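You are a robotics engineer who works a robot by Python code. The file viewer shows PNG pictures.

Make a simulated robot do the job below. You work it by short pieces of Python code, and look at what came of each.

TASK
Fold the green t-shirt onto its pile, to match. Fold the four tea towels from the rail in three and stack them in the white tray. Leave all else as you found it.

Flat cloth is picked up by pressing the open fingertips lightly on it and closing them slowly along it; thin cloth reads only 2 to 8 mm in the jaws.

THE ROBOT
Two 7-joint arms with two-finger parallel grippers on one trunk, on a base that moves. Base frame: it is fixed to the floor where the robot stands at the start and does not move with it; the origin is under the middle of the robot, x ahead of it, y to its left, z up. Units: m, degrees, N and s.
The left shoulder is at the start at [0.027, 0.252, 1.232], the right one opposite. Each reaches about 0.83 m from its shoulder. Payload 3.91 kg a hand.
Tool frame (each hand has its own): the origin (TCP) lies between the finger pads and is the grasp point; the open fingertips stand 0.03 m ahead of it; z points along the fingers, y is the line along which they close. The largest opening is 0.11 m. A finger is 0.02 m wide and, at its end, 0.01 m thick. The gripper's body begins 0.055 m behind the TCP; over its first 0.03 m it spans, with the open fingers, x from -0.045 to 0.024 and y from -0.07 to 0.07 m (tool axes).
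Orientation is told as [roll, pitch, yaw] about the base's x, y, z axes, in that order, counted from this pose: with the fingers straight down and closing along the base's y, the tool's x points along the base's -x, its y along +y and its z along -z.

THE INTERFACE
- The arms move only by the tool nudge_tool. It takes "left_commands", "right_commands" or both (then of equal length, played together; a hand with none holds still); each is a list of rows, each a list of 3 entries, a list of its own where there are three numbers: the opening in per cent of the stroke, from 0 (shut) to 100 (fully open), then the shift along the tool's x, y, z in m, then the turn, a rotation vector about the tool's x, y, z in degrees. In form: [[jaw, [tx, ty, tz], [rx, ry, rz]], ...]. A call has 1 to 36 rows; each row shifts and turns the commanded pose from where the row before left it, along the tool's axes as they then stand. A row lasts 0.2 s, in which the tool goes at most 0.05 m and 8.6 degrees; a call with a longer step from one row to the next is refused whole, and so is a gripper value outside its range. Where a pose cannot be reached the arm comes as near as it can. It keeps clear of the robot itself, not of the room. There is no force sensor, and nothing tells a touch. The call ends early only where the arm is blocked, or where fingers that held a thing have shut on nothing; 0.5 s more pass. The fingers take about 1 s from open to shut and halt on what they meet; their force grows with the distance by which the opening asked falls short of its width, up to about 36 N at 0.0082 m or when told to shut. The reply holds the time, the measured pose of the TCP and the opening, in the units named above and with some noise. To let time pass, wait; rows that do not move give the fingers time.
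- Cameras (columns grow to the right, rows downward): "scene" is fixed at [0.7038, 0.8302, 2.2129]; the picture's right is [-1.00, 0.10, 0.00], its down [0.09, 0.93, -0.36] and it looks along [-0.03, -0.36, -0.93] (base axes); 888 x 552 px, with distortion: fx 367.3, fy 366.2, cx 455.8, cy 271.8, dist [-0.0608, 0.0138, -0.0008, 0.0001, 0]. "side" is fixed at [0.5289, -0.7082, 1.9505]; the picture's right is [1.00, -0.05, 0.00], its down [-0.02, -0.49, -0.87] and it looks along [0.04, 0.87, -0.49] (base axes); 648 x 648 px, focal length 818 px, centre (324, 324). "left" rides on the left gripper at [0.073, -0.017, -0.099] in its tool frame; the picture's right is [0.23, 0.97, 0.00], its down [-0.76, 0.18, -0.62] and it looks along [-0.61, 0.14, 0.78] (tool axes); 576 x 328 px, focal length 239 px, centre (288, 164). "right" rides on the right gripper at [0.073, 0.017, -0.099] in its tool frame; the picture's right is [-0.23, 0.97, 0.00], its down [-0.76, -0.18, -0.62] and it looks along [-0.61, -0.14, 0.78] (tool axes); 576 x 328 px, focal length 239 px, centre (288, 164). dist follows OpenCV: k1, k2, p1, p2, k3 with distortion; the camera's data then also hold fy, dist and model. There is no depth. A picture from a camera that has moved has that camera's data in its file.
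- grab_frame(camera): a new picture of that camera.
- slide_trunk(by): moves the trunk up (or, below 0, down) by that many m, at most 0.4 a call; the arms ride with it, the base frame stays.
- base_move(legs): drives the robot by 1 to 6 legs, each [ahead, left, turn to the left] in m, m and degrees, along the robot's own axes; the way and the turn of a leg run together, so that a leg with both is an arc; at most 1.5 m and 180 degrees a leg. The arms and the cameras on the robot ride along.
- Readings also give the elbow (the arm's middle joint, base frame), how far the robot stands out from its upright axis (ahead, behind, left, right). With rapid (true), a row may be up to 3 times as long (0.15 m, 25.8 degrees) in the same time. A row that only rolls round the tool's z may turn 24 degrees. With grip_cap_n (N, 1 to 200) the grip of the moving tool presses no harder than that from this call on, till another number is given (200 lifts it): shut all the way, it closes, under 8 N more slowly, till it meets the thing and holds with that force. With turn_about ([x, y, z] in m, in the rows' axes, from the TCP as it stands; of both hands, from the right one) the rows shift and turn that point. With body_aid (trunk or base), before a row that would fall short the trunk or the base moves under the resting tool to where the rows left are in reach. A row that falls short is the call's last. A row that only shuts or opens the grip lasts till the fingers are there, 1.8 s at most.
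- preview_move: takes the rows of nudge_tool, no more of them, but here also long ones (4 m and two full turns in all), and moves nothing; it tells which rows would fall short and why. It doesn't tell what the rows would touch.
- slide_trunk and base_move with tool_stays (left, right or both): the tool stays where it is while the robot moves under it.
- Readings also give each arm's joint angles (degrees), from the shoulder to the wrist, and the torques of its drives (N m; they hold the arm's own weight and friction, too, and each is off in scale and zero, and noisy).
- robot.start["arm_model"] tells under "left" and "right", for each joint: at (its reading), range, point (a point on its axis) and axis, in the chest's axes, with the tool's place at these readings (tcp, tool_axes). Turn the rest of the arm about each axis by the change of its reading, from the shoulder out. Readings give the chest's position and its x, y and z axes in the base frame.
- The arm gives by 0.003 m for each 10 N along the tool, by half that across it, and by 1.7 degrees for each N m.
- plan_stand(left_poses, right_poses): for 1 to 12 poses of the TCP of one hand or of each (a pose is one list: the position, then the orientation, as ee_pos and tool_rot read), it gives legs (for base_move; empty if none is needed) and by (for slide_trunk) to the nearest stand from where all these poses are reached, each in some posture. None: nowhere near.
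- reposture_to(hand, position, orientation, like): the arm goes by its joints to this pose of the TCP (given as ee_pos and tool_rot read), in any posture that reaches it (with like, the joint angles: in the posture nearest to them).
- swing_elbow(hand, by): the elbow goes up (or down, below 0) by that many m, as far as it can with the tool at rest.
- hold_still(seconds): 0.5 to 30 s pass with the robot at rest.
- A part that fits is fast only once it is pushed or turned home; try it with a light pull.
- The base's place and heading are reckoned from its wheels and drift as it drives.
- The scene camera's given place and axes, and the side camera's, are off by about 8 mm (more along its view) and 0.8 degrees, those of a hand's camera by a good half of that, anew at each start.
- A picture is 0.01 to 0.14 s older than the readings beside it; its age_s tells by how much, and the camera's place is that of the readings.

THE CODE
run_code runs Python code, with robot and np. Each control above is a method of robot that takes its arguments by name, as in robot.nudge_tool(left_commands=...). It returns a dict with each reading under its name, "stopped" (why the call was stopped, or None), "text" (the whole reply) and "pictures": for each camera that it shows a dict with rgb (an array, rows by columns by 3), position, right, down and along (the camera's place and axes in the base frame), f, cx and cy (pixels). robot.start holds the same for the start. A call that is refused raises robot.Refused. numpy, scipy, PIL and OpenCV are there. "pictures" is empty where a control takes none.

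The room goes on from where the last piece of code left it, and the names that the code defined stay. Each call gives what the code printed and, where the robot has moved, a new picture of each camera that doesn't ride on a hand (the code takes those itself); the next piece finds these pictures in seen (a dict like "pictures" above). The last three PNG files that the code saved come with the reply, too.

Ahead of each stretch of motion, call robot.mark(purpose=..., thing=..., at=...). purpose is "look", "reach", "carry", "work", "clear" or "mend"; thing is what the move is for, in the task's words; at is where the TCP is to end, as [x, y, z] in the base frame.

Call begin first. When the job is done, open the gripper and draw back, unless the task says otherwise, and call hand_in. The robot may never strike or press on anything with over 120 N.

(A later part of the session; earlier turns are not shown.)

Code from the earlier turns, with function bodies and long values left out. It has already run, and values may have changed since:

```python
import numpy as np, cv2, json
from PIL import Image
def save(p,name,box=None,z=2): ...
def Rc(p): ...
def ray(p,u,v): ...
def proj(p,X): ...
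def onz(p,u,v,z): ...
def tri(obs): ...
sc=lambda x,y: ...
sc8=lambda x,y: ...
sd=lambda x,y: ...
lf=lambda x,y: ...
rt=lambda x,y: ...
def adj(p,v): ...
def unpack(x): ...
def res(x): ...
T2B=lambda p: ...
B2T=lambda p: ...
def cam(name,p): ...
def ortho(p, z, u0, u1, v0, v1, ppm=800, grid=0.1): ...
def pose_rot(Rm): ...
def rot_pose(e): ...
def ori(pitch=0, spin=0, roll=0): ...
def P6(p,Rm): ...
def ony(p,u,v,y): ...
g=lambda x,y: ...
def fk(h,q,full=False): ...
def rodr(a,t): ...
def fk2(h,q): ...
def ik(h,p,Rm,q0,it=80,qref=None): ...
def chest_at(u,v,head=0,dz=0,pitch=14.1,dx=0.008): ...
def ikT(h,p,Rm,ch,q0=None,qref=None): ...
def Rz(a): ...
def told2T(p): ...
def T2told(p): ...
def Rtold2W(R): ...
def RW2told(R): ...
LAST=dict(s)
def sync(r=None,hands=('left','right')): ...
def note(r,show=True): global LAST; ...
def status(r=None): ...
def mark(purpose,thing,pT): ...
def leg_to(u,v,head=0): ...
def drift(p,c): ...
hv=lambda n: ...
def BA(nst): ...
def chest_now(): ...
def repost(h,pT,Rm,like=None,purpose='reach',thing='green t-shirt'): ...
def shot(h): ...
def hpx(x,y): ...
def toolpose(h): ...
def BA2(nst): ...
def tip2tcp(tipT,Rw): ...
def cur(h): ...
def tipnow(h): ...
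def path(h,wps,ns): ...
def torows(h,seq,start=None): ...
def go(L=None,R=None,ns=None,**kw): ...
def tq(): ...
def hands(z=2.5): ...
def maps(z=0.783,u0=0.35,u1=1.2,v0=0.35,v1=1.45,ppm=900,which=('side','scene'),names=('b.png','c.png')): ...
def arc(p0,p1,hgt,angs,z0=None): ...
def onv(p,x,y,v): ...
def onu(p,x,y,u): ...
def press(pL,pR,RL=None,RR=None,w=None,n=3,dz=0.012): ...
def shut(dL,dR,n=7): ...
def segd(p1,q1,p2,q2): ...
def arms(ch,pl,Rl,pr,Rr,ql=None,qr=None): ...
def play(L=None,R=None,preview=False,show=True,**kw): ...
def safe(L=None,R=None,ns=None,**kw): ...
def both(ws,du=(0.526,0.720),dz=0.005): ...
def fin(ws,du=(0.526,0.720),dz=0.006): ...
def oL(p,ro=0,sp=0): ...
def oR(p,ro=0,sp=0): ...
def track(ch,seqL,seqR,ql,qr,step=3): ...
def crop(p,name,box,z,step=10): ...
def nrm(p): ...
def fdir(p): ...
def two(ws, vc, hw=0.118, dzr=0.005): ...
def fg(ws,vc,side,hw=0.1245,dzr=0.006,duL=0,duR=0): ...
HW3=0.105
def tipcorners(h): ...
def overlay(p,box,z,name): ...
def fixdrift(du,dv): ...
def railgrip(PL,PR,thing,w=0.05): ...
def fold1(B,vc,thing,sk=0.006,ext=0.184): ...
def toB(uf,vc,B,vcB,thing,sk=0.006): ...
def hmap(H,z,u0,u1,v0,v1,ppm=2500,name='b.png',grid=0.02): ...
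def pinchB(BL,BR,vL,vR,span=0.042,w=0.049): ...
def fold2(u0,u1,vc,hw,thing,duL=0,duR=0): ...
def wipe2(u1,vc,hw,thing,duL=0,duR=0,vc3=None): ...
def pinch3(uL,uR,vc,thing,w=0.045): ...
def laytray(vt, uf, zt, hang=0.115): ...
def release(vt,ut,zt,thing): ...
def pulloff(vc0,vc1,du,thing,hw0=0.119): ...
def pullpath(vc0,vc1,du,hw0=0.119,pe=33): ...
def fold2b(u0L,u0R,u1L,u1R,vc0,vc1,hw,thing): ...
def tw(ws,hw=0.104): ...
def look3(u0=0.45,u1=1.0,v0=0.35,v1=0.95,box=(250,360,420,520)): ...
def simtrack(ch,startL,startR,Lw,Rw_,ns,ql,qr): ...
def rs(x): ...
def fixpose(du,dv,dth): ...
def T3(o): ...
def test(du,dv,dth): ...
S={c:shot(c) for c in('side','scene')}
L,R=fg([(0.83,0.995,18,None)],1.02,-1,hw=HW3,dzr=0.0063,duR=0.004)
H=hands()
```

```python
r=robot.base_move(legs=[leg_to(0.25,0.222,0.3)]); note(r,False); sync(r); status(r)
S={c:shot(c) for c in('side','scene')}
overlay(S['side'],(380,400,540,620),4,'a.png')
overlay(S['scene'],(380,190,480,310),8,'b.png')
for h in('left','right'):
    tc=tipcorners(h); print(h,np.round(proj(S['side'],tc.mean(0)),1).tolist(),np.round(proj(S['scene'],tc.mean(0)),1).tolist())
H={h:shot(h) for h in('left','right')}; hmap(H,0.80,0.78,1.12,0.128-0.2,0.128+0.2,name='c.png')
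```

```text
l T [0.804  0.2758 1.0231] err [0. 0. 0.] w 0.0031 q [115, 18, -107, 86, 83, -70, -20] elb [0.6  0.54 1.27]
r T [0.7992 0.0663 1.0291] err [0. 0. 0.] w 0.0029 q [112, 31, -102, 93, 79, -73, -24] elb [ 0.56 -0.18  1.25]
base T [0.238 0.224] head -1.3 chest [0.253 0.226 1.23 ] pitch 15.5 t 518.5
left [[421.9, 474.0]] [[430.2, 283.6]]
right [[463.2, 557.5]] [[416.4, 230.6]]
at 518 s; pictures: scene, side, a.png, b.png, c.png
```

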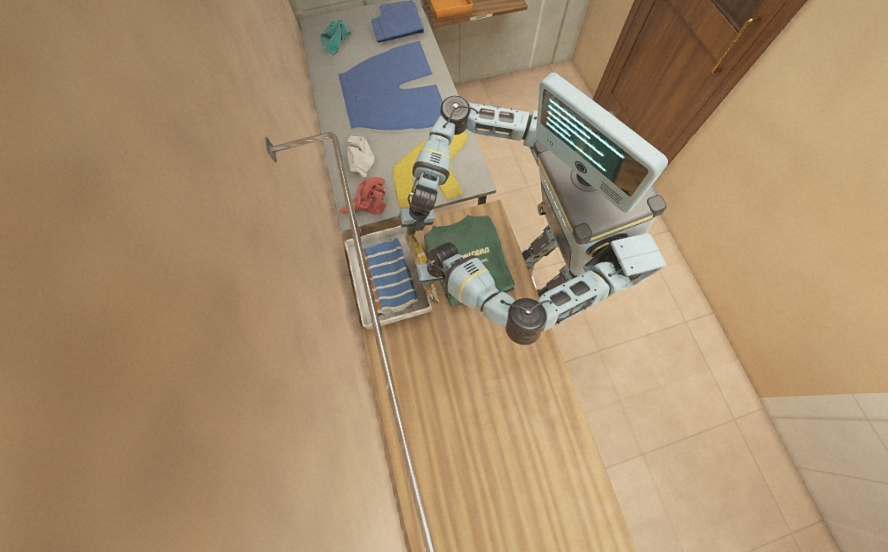

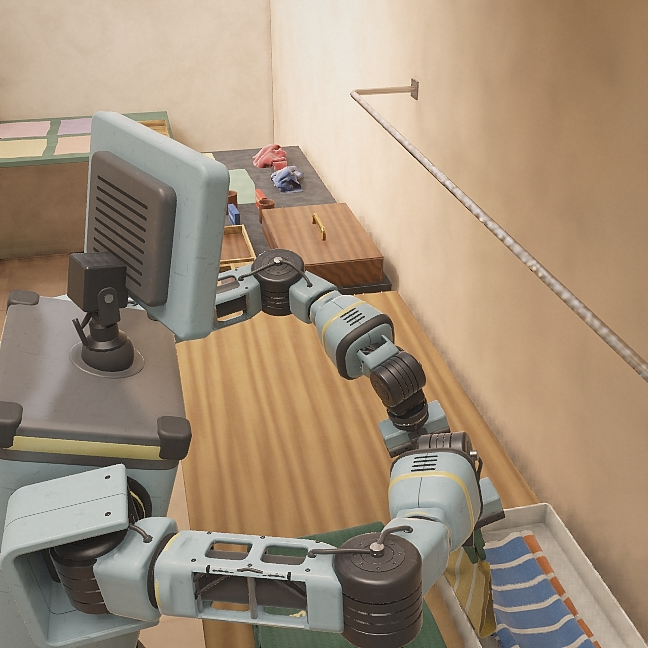

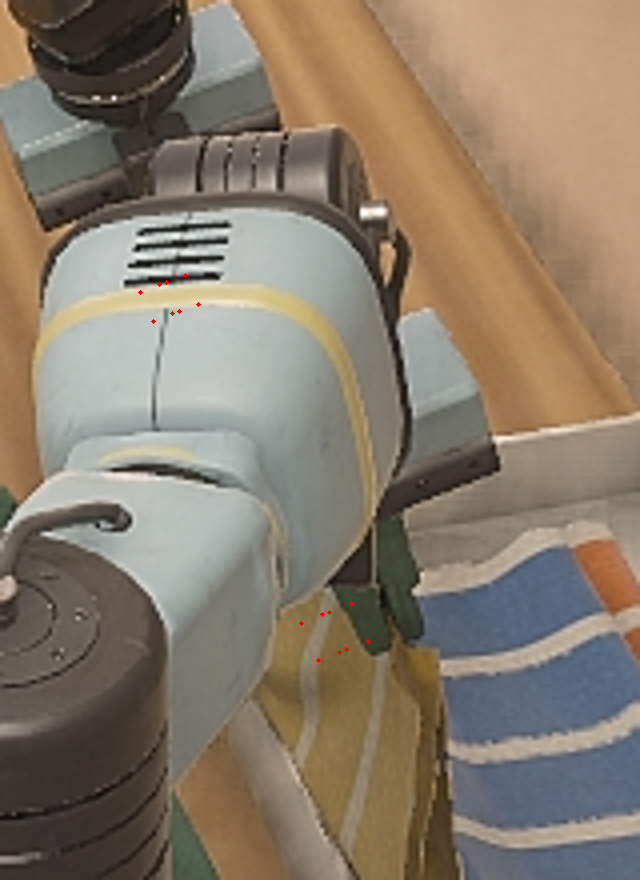

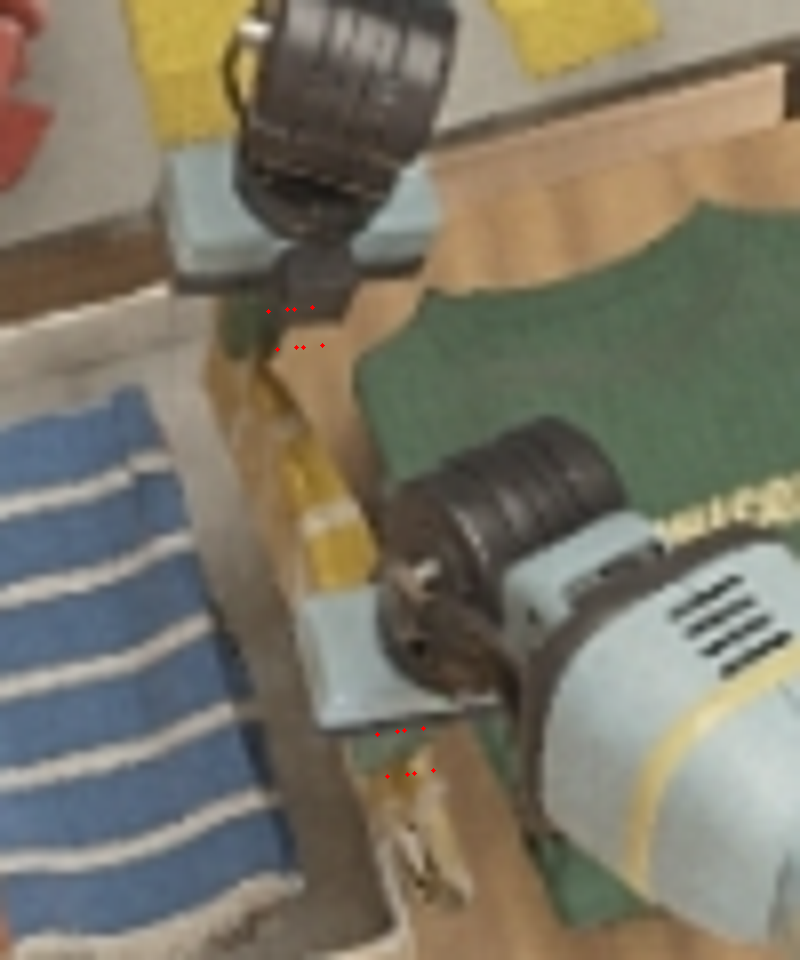

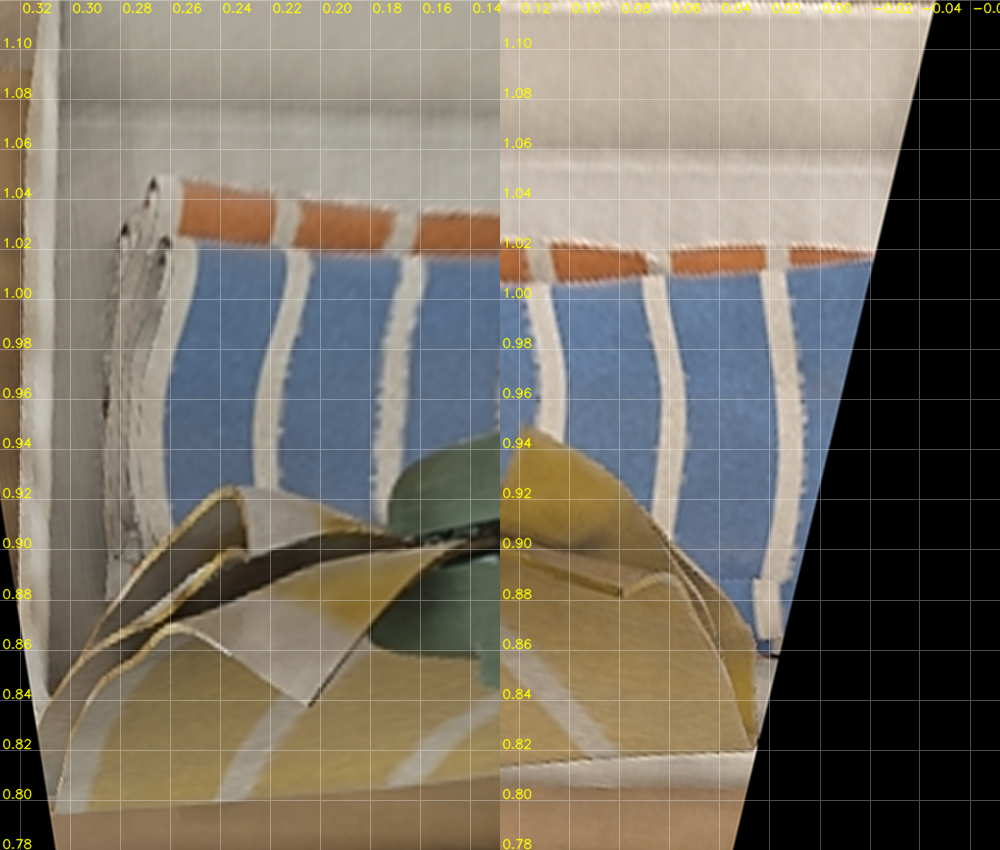

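```python
ZT=0.811; VT=0.125
def laytray2(vt,uf,zt,p0=52,hang=0.115,sk=0.006):
    h=zt+hang
    return fg([(uf-0.009,h+0.014,p0,None),(uf-0.012,h-0.008,p0,None),(uf-0.061,h-0.017,p0-7,None),(uf-0.089,zt+0.073,39,None),(uf-0.111,zt+0.043,31,None),(uf-0.123,zt+0.018,25,None)],vt,-1,hw=HW3,dzr=0.0063,duL=sk,duR=-sk)
for p0 in (52,58):
    L1,R1=fg([(0.925,0.995,38,None),(1.02,0.965,p0-2,None)],VT,-1,hw=HW3,dzr=0.0063,duL=0.004,duR=-0.004)
    L,R=laytray2(VT,1.040,ZT,p0)
    r=go(L1+L,R1+R,[4,4,2,2,4,2,2,2],preview=True)
c,Rch=chest_now()
for p0 in (52,58,62):
    X=np.array([1.037,VT+HW3,0.918])
    q,e,er,pts=ik('left',Rch.T@(T2B(tip2tcp(X,oL(p0)))-c),Rch.T@oL(p0),LAST['left_joint angles']); print(p0,q.round(),round(e,4))
```

```text
rows 22 max step 0.033 5.1 left hand would fall short: row 9, 10 (row 9: the arm is stretched; short by 0.007 m and 0.0 degrees; another posture of the arm reaches the last pose; with body_aid the robot looks for a place from which the rows are in reach)
rows 22 max step 0.033 6.0 left hand would fall short: row 11 (row 11: the arm is stretched; short by 0.006 m and 0.0 degrees; another posture of the arm reaches the last pose; with body_aid the robot looks for a place from which the rows are in reach)
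52 [  90.  -18. -136.    4.   90.  -30.  -38.] 0.0238
58 [  89.  -19. -141.    4.   79.  -26.  -24.] 0.0124
62 [  88.  -19. -143.    6.   67.  -24.  -11.] 0.0065
at 518 s; pictures: scene, side
```

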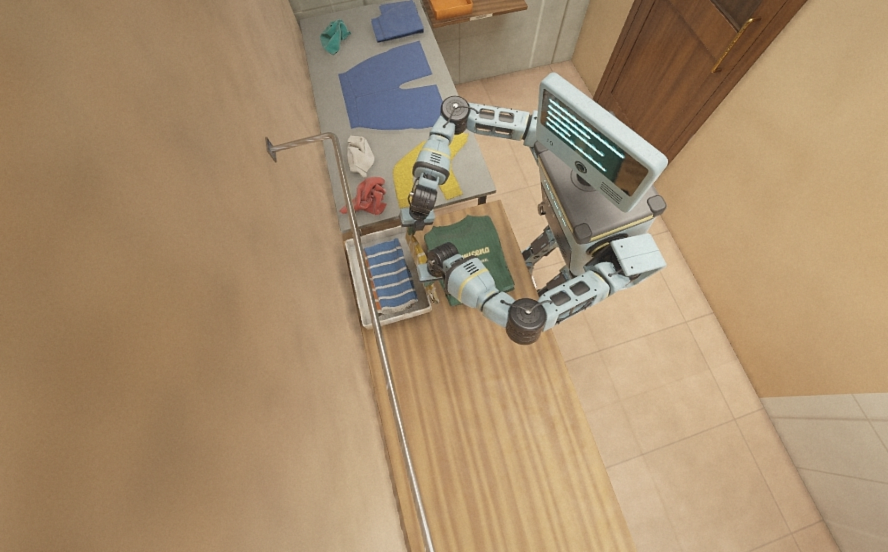

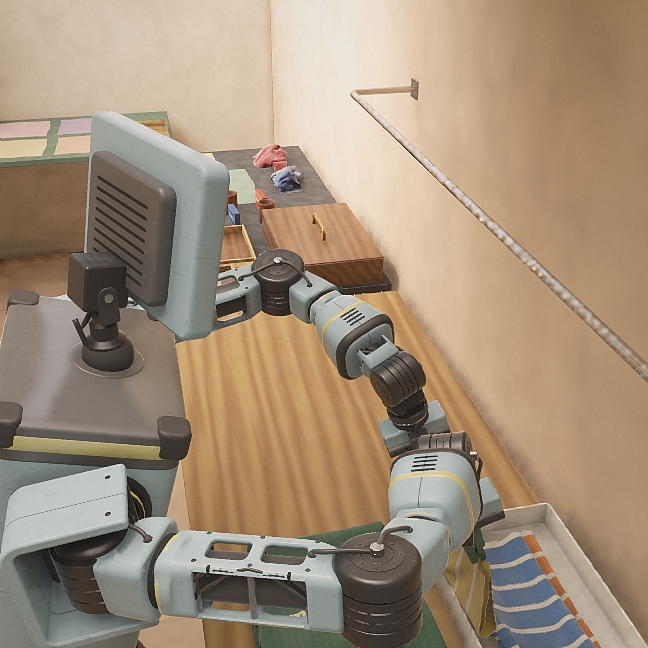

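```python
r=robot.base_move(legs=[[0.033,0.0,0.0]]); note(r,False); sync(r); status(r)
L1,R1=fg([(0.935,0.995,38,None),(1.02,0.965,52,None)],VT,-1,hw=HW3,dzr=0.0063,duL=0.004,duR=-0.004)
L,R=laytray2(VT,1.040,ZT,55)
r=go(L1+L,R1+R,[3,4,2,2,4,2,2,2],preview=True)
if 'every row' in r['text']:
    go(L1,R1,[3,4])
    S={c:shot(c) for c in('side','scene')}
    overlay(S['side'],(440,440,648,648),4,'c.png')
    H=hands(); hmap(H,0.797,0.86,1.12,0.128-0.2,0.128+0.2)
```

```text
l T [0.8356 0.2746 1.0242] err [0. 0. 0.] w 0.0031 q [115, 18, -107, 86, 83, -70, -20] elb [0.64 0.54 1.27]
r T [0.8309 0.0652 1.0298] err [0. 0. 0.] w 0.0029 q [112, 31, -102, 93, 79, -73, -24] elb [ 0.59 -0.18  1.26]
base T [0.276 0.224] head -1.4 chest [0.285 0.224 1.23 ] pitch 15.4 t 519.9
rows 21 max step 0.0377 6.8 every row is in reach
l T [1.0014 0.2295 0.9839] err [ 1.1 -0.3  0.4] w 0.0031 q [103, -1, -114, 49, 49, -46, -9] elb [0.64 0.43 1.2 ]
r T [0.9936 0.0201 0.9896] err [ 1.2  0.3 -0.2] w 0.0029 q [101, 26, -104, 70, 41, -43, -18] elb [ 0.61 -0.16  1.19]
base T [0.276 0.224] head -1.4 chest [0.286 0.224 1.23 ] pitch 15.5 t 522.2
at 523 s; pictures: scene, side, c.png, a.png, b.png
```

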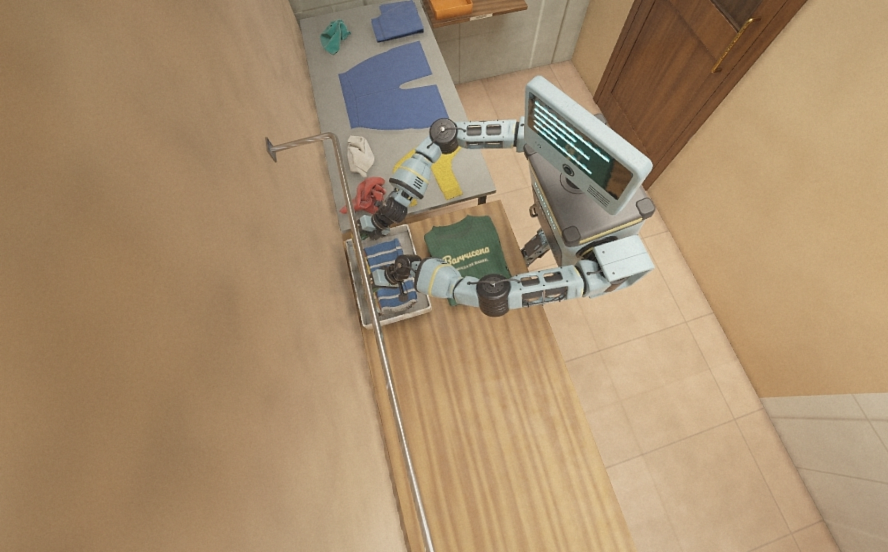

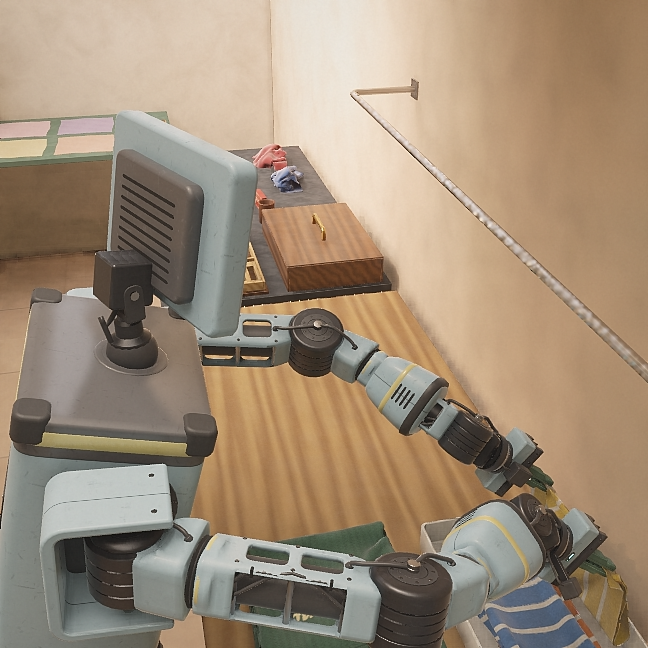

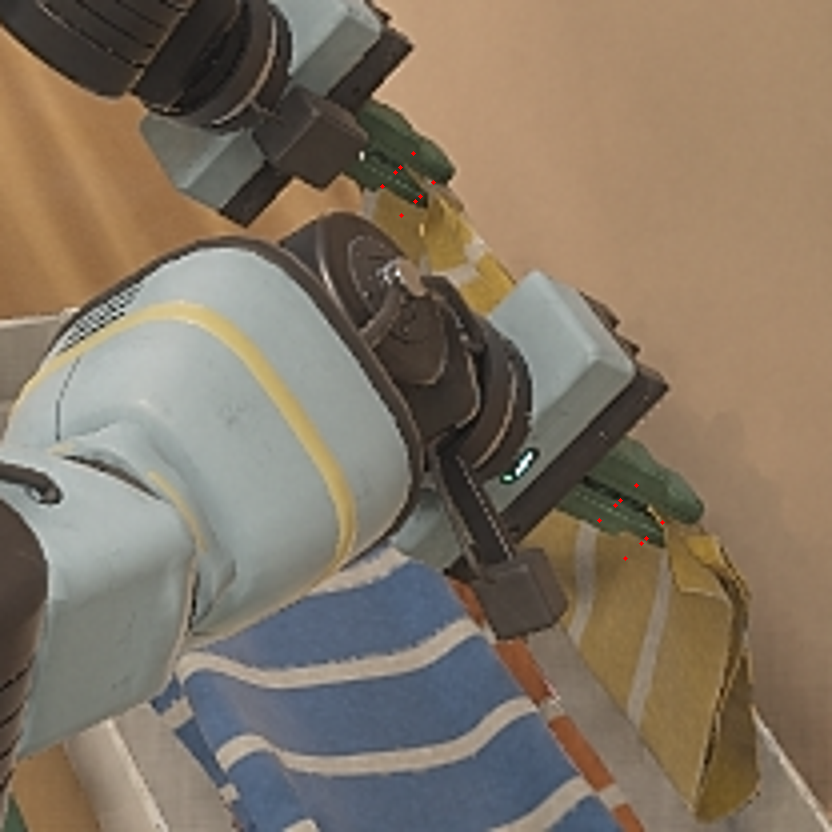

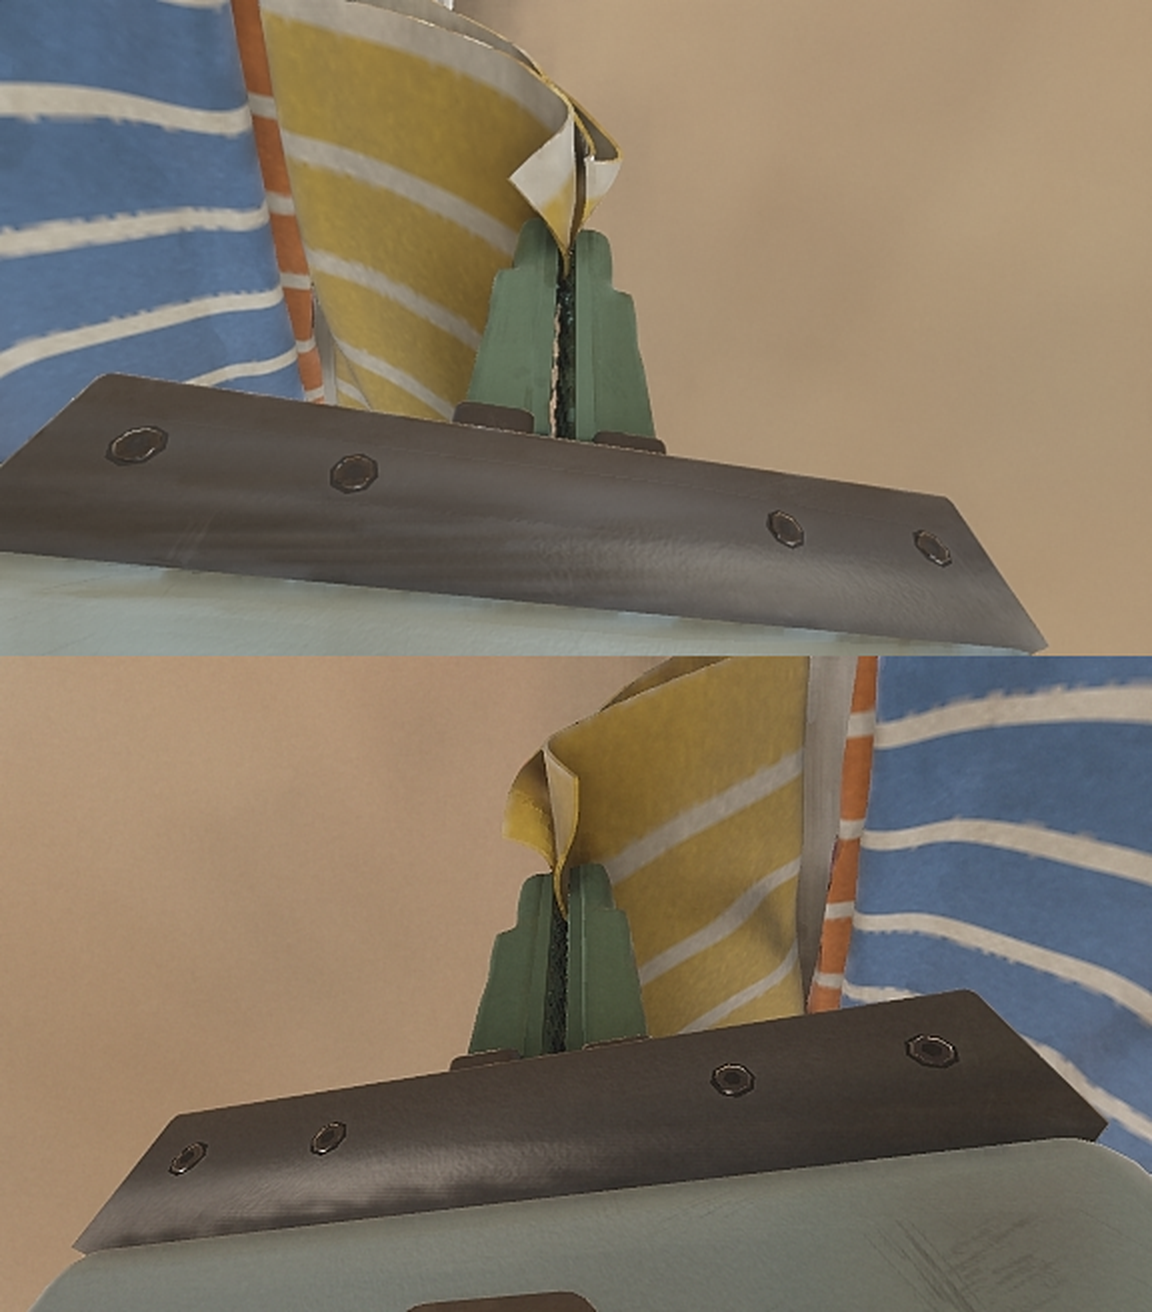

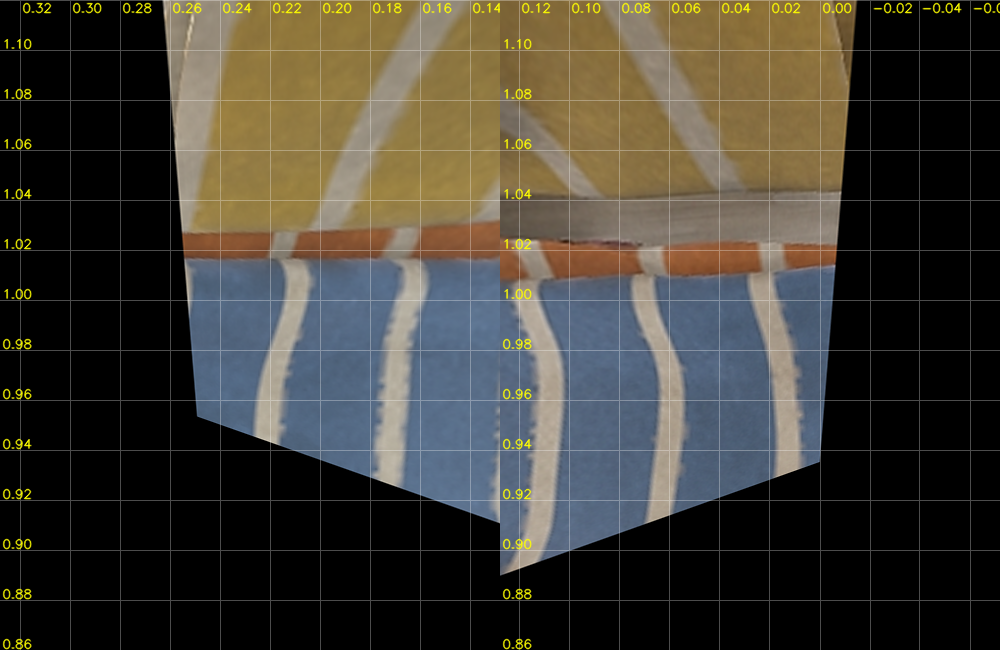

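```python
VT=0.119; ZT=0.811
L,R=laytray2(VT,1.031,ZT,54,hang=0.117,sk=0.004)
safe(L[:3],R[:3],[2,2,4])
S={c:shot(c) for c in('side','scene')}
Image.fromarray(ortho(S['scene'],0.812,0.80,1.15,-0.1,0.35,2000)).save('c.png')
H=hands(); hmap(H,0.806,0.86,1.12,0.12-0.2,0.12+0.2)
```

```text
rows 8 max step 0.0175 1.8 every row is in reach
l T [0.9524 0.2239 0.9314] err [ 0.4  0.  -0.1] w 0.0031 q [101, 1, -116, 60, 46, -51, -1] elb [0.64 0.45 1.19]
r T [0.9444 0.0142 0.9376] err [ 0.3  0.3 -0.2] w 0.0029 q [98, 31, -106, 79, 38, -46, -14] elb [ 0.59 -0.18  1.18]
base T [0.276 0.224] head -1.4 chest [0.286 0.224 1.23 ] pitch 15.5 t 525.5
at 526 s; pictures: scene, side, c.png, a.png, b.png
```

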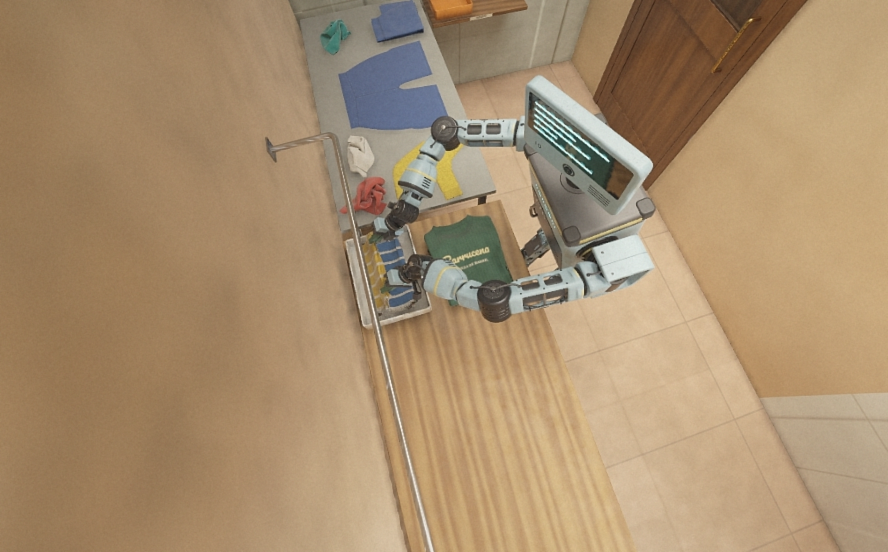

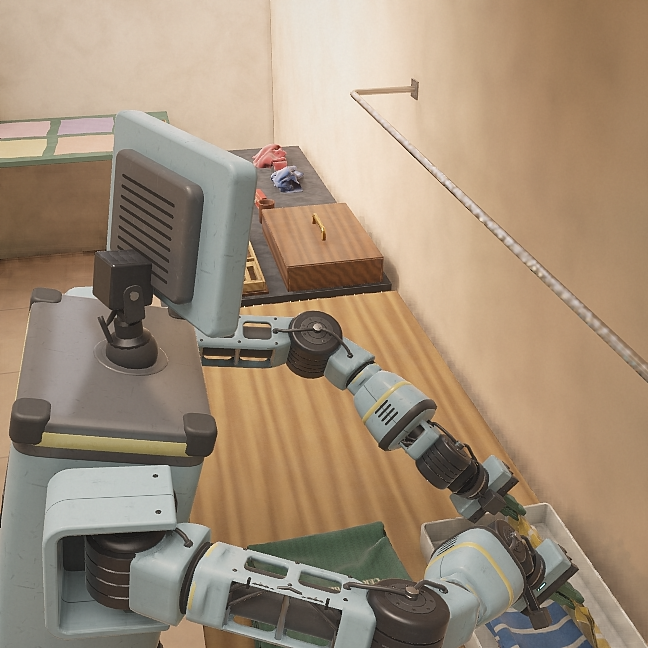

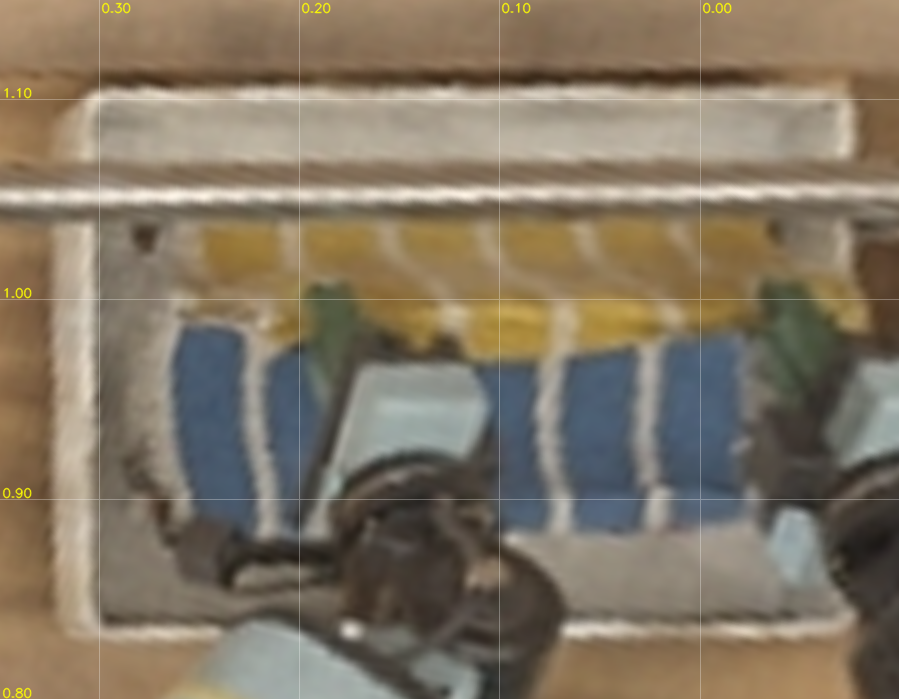

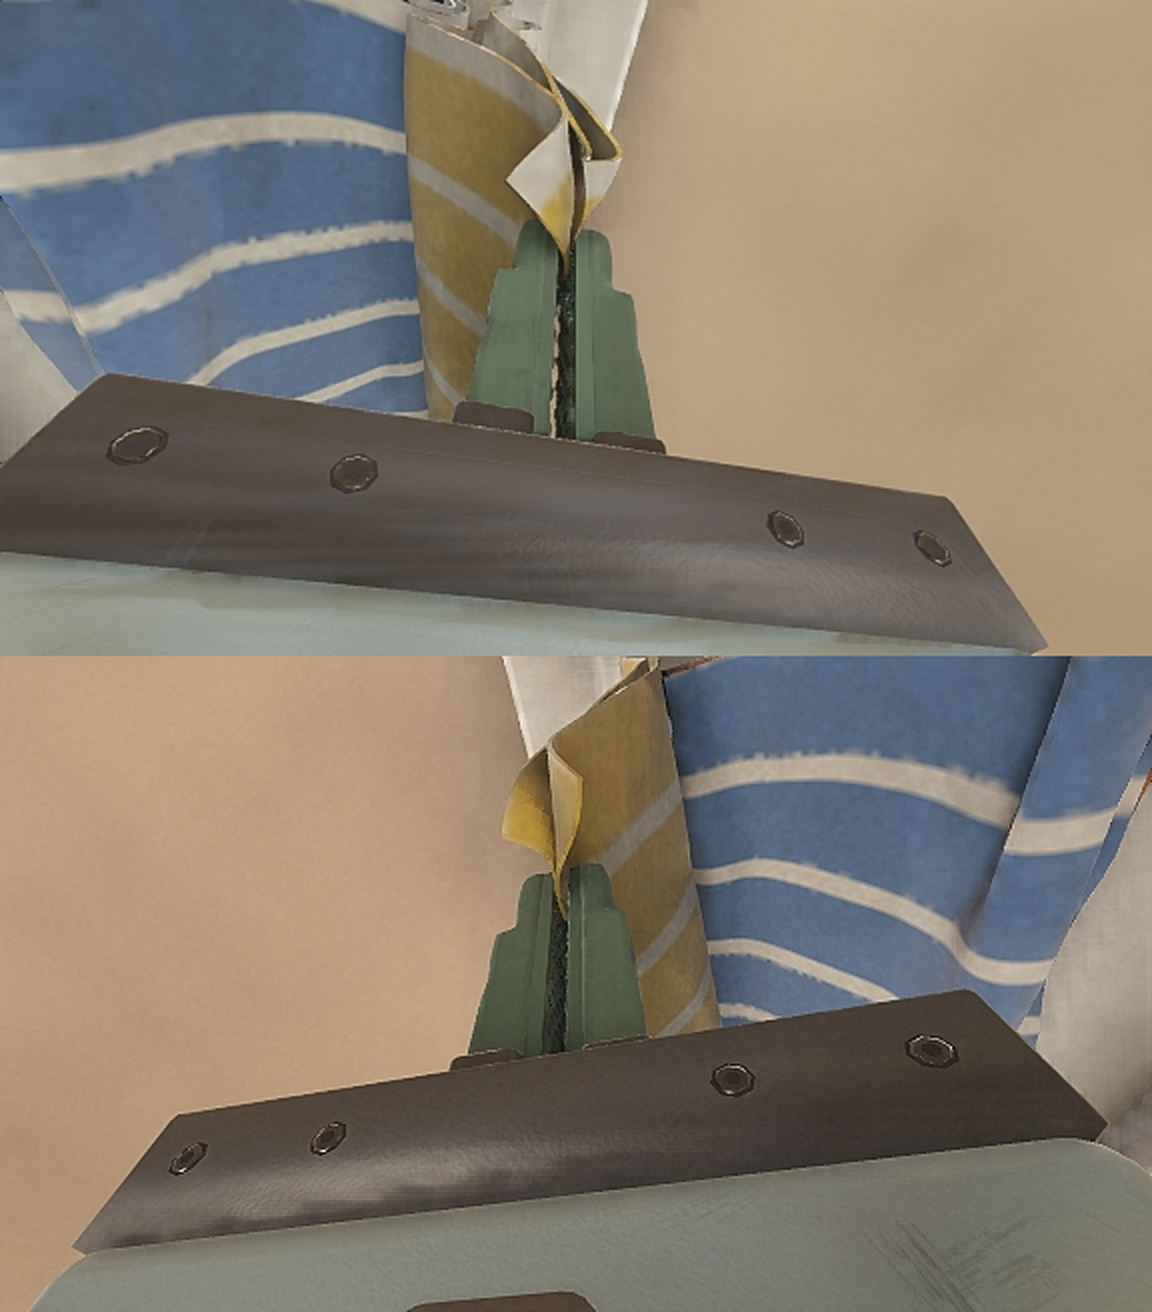

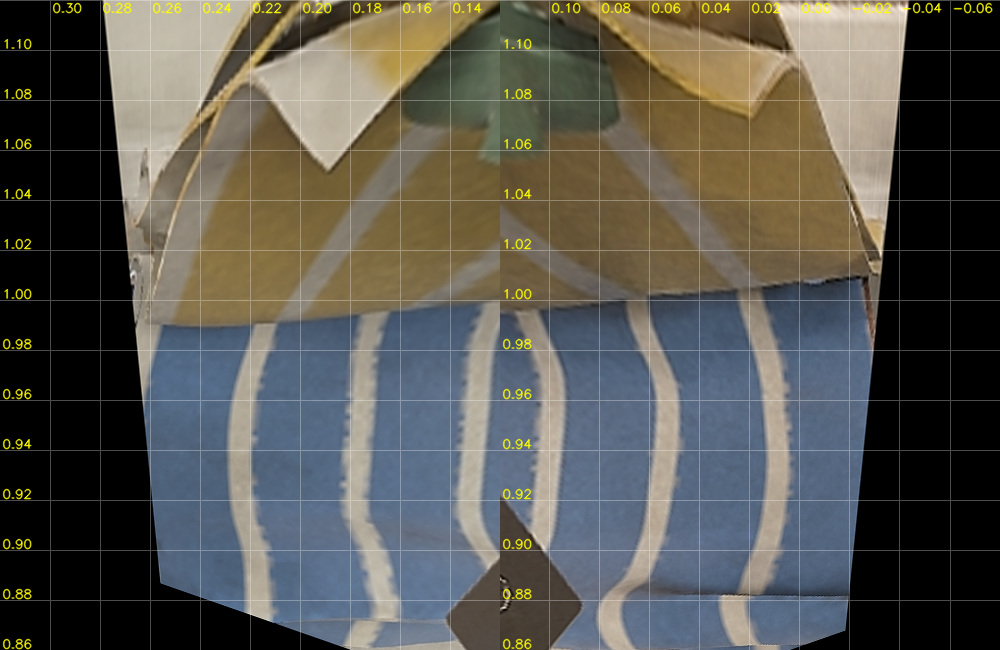

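```python
status()
VT=0.123
mark('carry','yellow tea towel',[0.90,VT+HW3,0.856])
L,R=laytray2(VT,1.031,ZT,54,hang=0.117,sk=0.004)
safe(L[3:],R[3:],[2,2,2])
S={c:shot(c) for c in('side','scene')}
Image.fromarray(ortho(S['scene'],0.814,0.80,1.15,-0.1,0.35,2000)).save('c.png')
H=hands(); hmap(H,0.811,0.82,1.10,0.12-0.2,0.12+0.2)
```

```text
l T [0.9524 0.2239 0.9314] err [ 0.4  0.  -0.1] w 0.0031 q [101, 1, -116, 60, 46, -51, -1] elb [0.64 0.45 1.19]
r T [0.9444 0.0142 0.9376] err [ 0.3  0.3 -0.2] w 0.0029 q [98, 31, -106, 79, 38, -46, -14] elb [ 0.59 -0.18  1.18]
base T [0.276 0.224] head -1.4 chest [0.286 0.224 1.23 ] pitch 15.5 t 525.5
rows 6 max step 0.0179 4.0 every row is in reach
l T [0.9006 0.2284 0.8558] err [ 1.2  0.6 -0.4] w 0.0031 q [94, 0, -112, 53, 69, -54, -22] elb [0.64 0.44 1.15]
r T [0.8924 0.0186 0.862 ] err [ 1.   0.7 -0.5] w 0.0029 q [96, 27, -109, 73, 64, -50, -30] elb [ 0.6  -0.16  1.16]
base T [0.276 0.224] head -1.4 chest [0.286 0.224 1.231] pitch 15.4 t 528.4
at 529 s; pictures: scene, side, c.png, a.png, b.png
```

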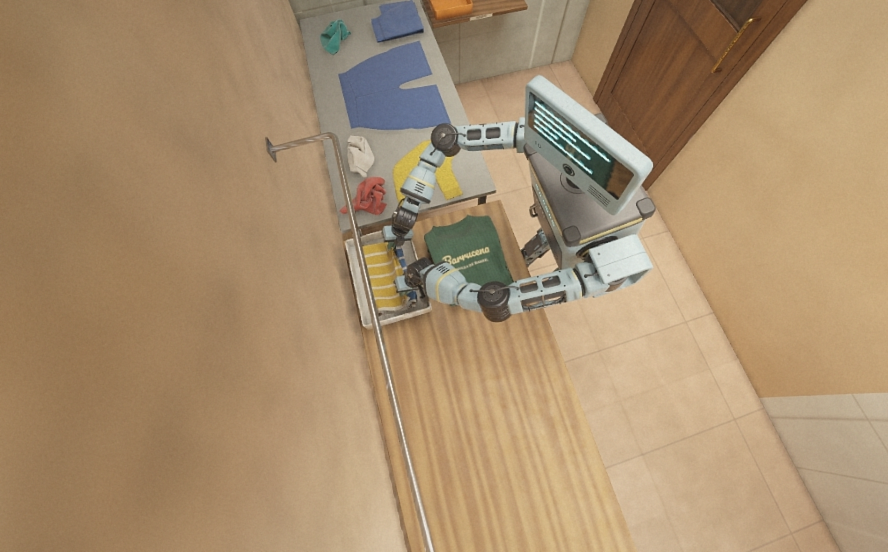

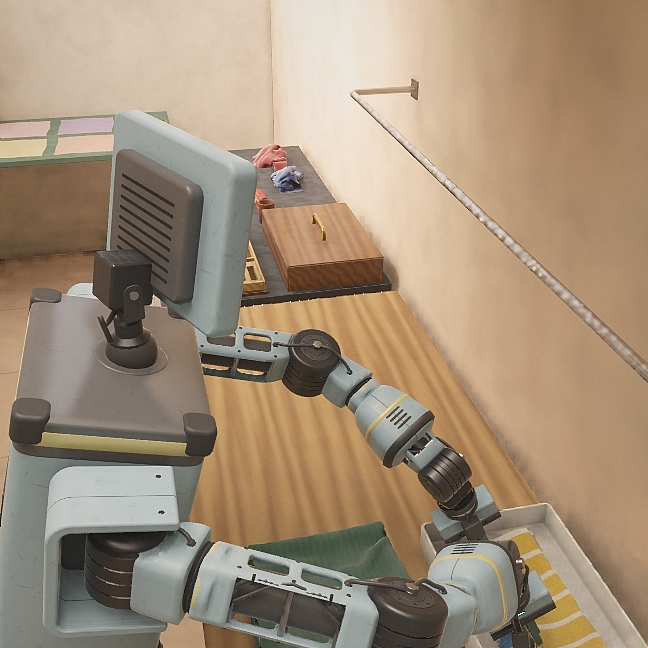

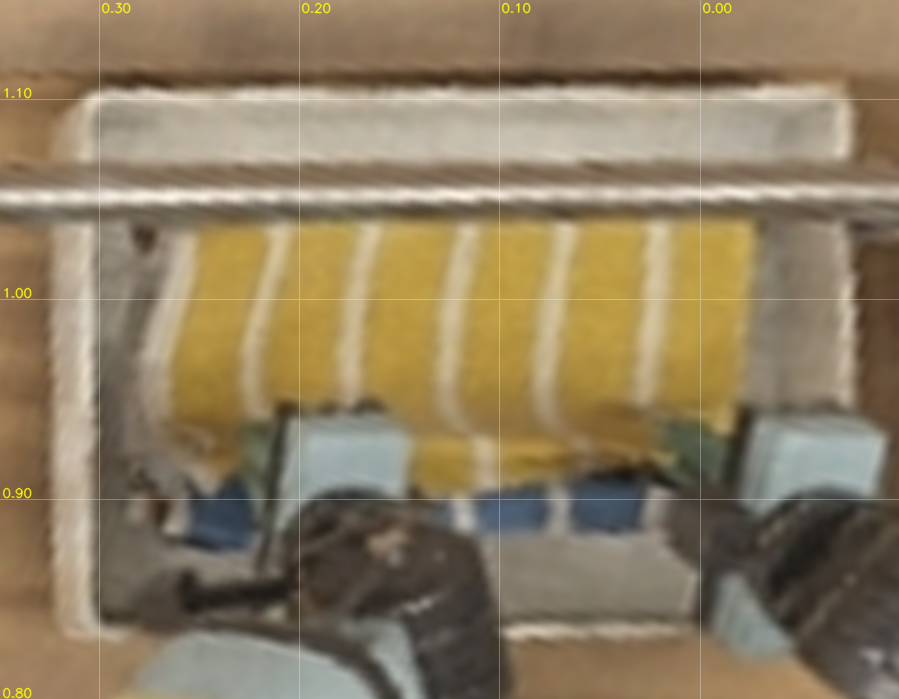

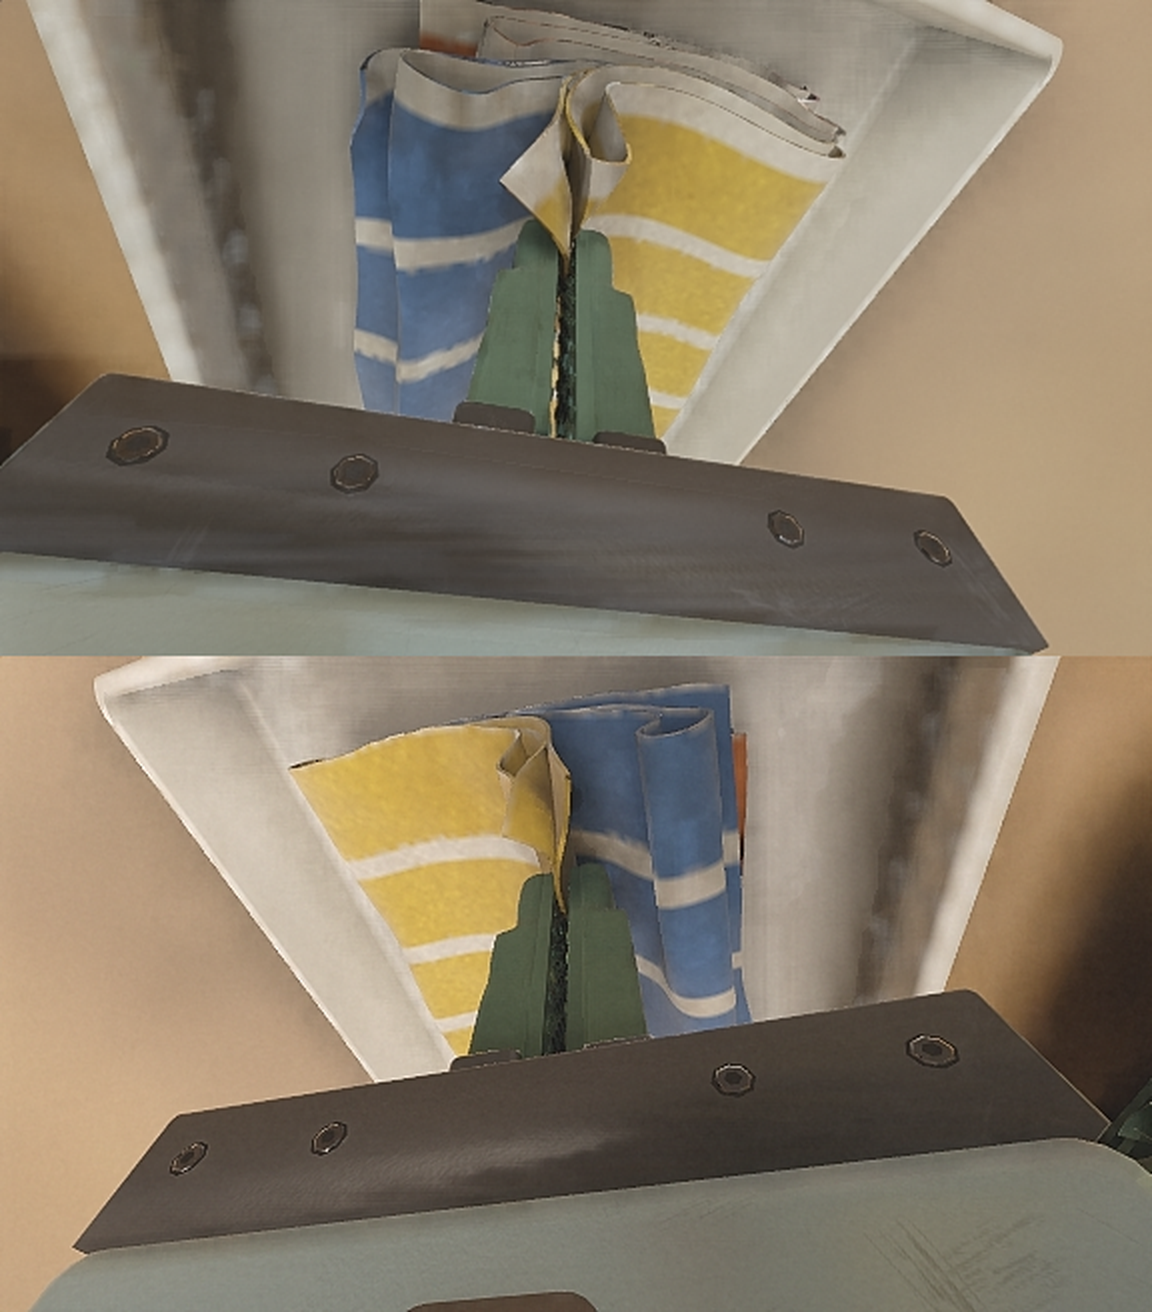

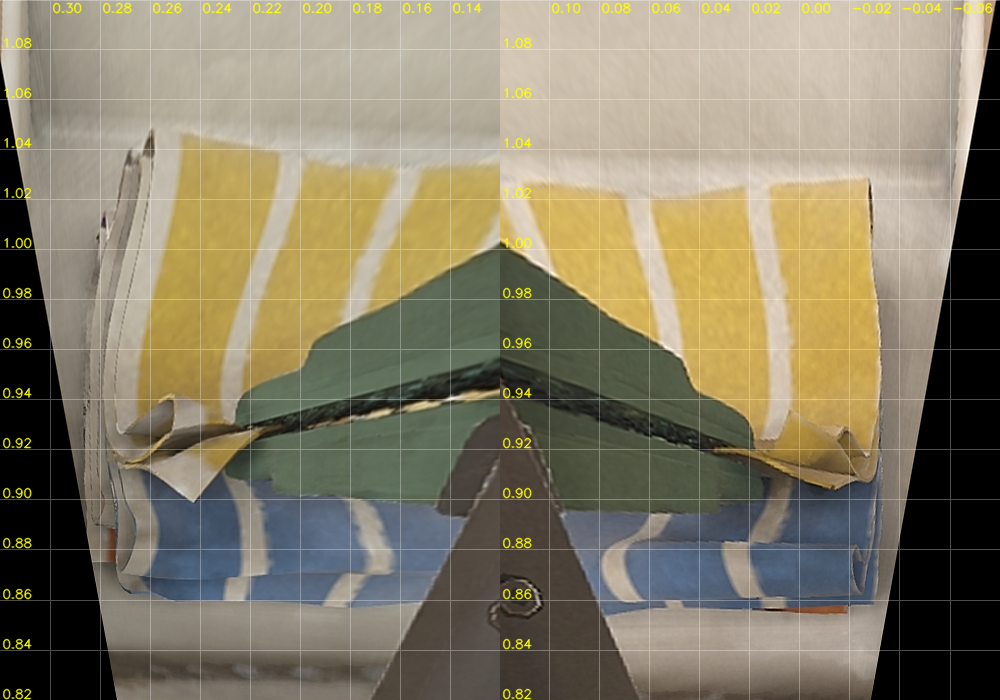

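```python
release(VT,0.906,0.813,'yellow tea towel')
S={c:shot(c) for c in('side','scene')}
Image.fromarray(ortho(S['scene'],0.816,0.80,1.15,-0.1,0.35,2000)).save('c.png')
H=hands(); hmap(H,0.814,0.82,1.10,0.12-0.2,0.12+0.2)
```

```text
rows 14 max step 0.0249 6.3 every row is in reach
l T [0.8578 0.2585 0.9682] err [-0.1  0.4 -1.4] w 0.0449 q [110, 14, -114, 89, 57, -63, 0] elb [0.64 0.52 1.24]
r T [0.858  0.0275 0.9737] err [ 0.3 -0.5 -0.9] w 0.0449 q [106, 37, -107, 98, 52, -60, -15] elb [ 0.58 -0.21  1.22]
base T [0.276 0.224] head -1.4 chest [0.286 0.224 1.23 ] pitch 15.5 t 532.4
at 532 s; pictures: scene, side, c.png, a.png, b.png
```

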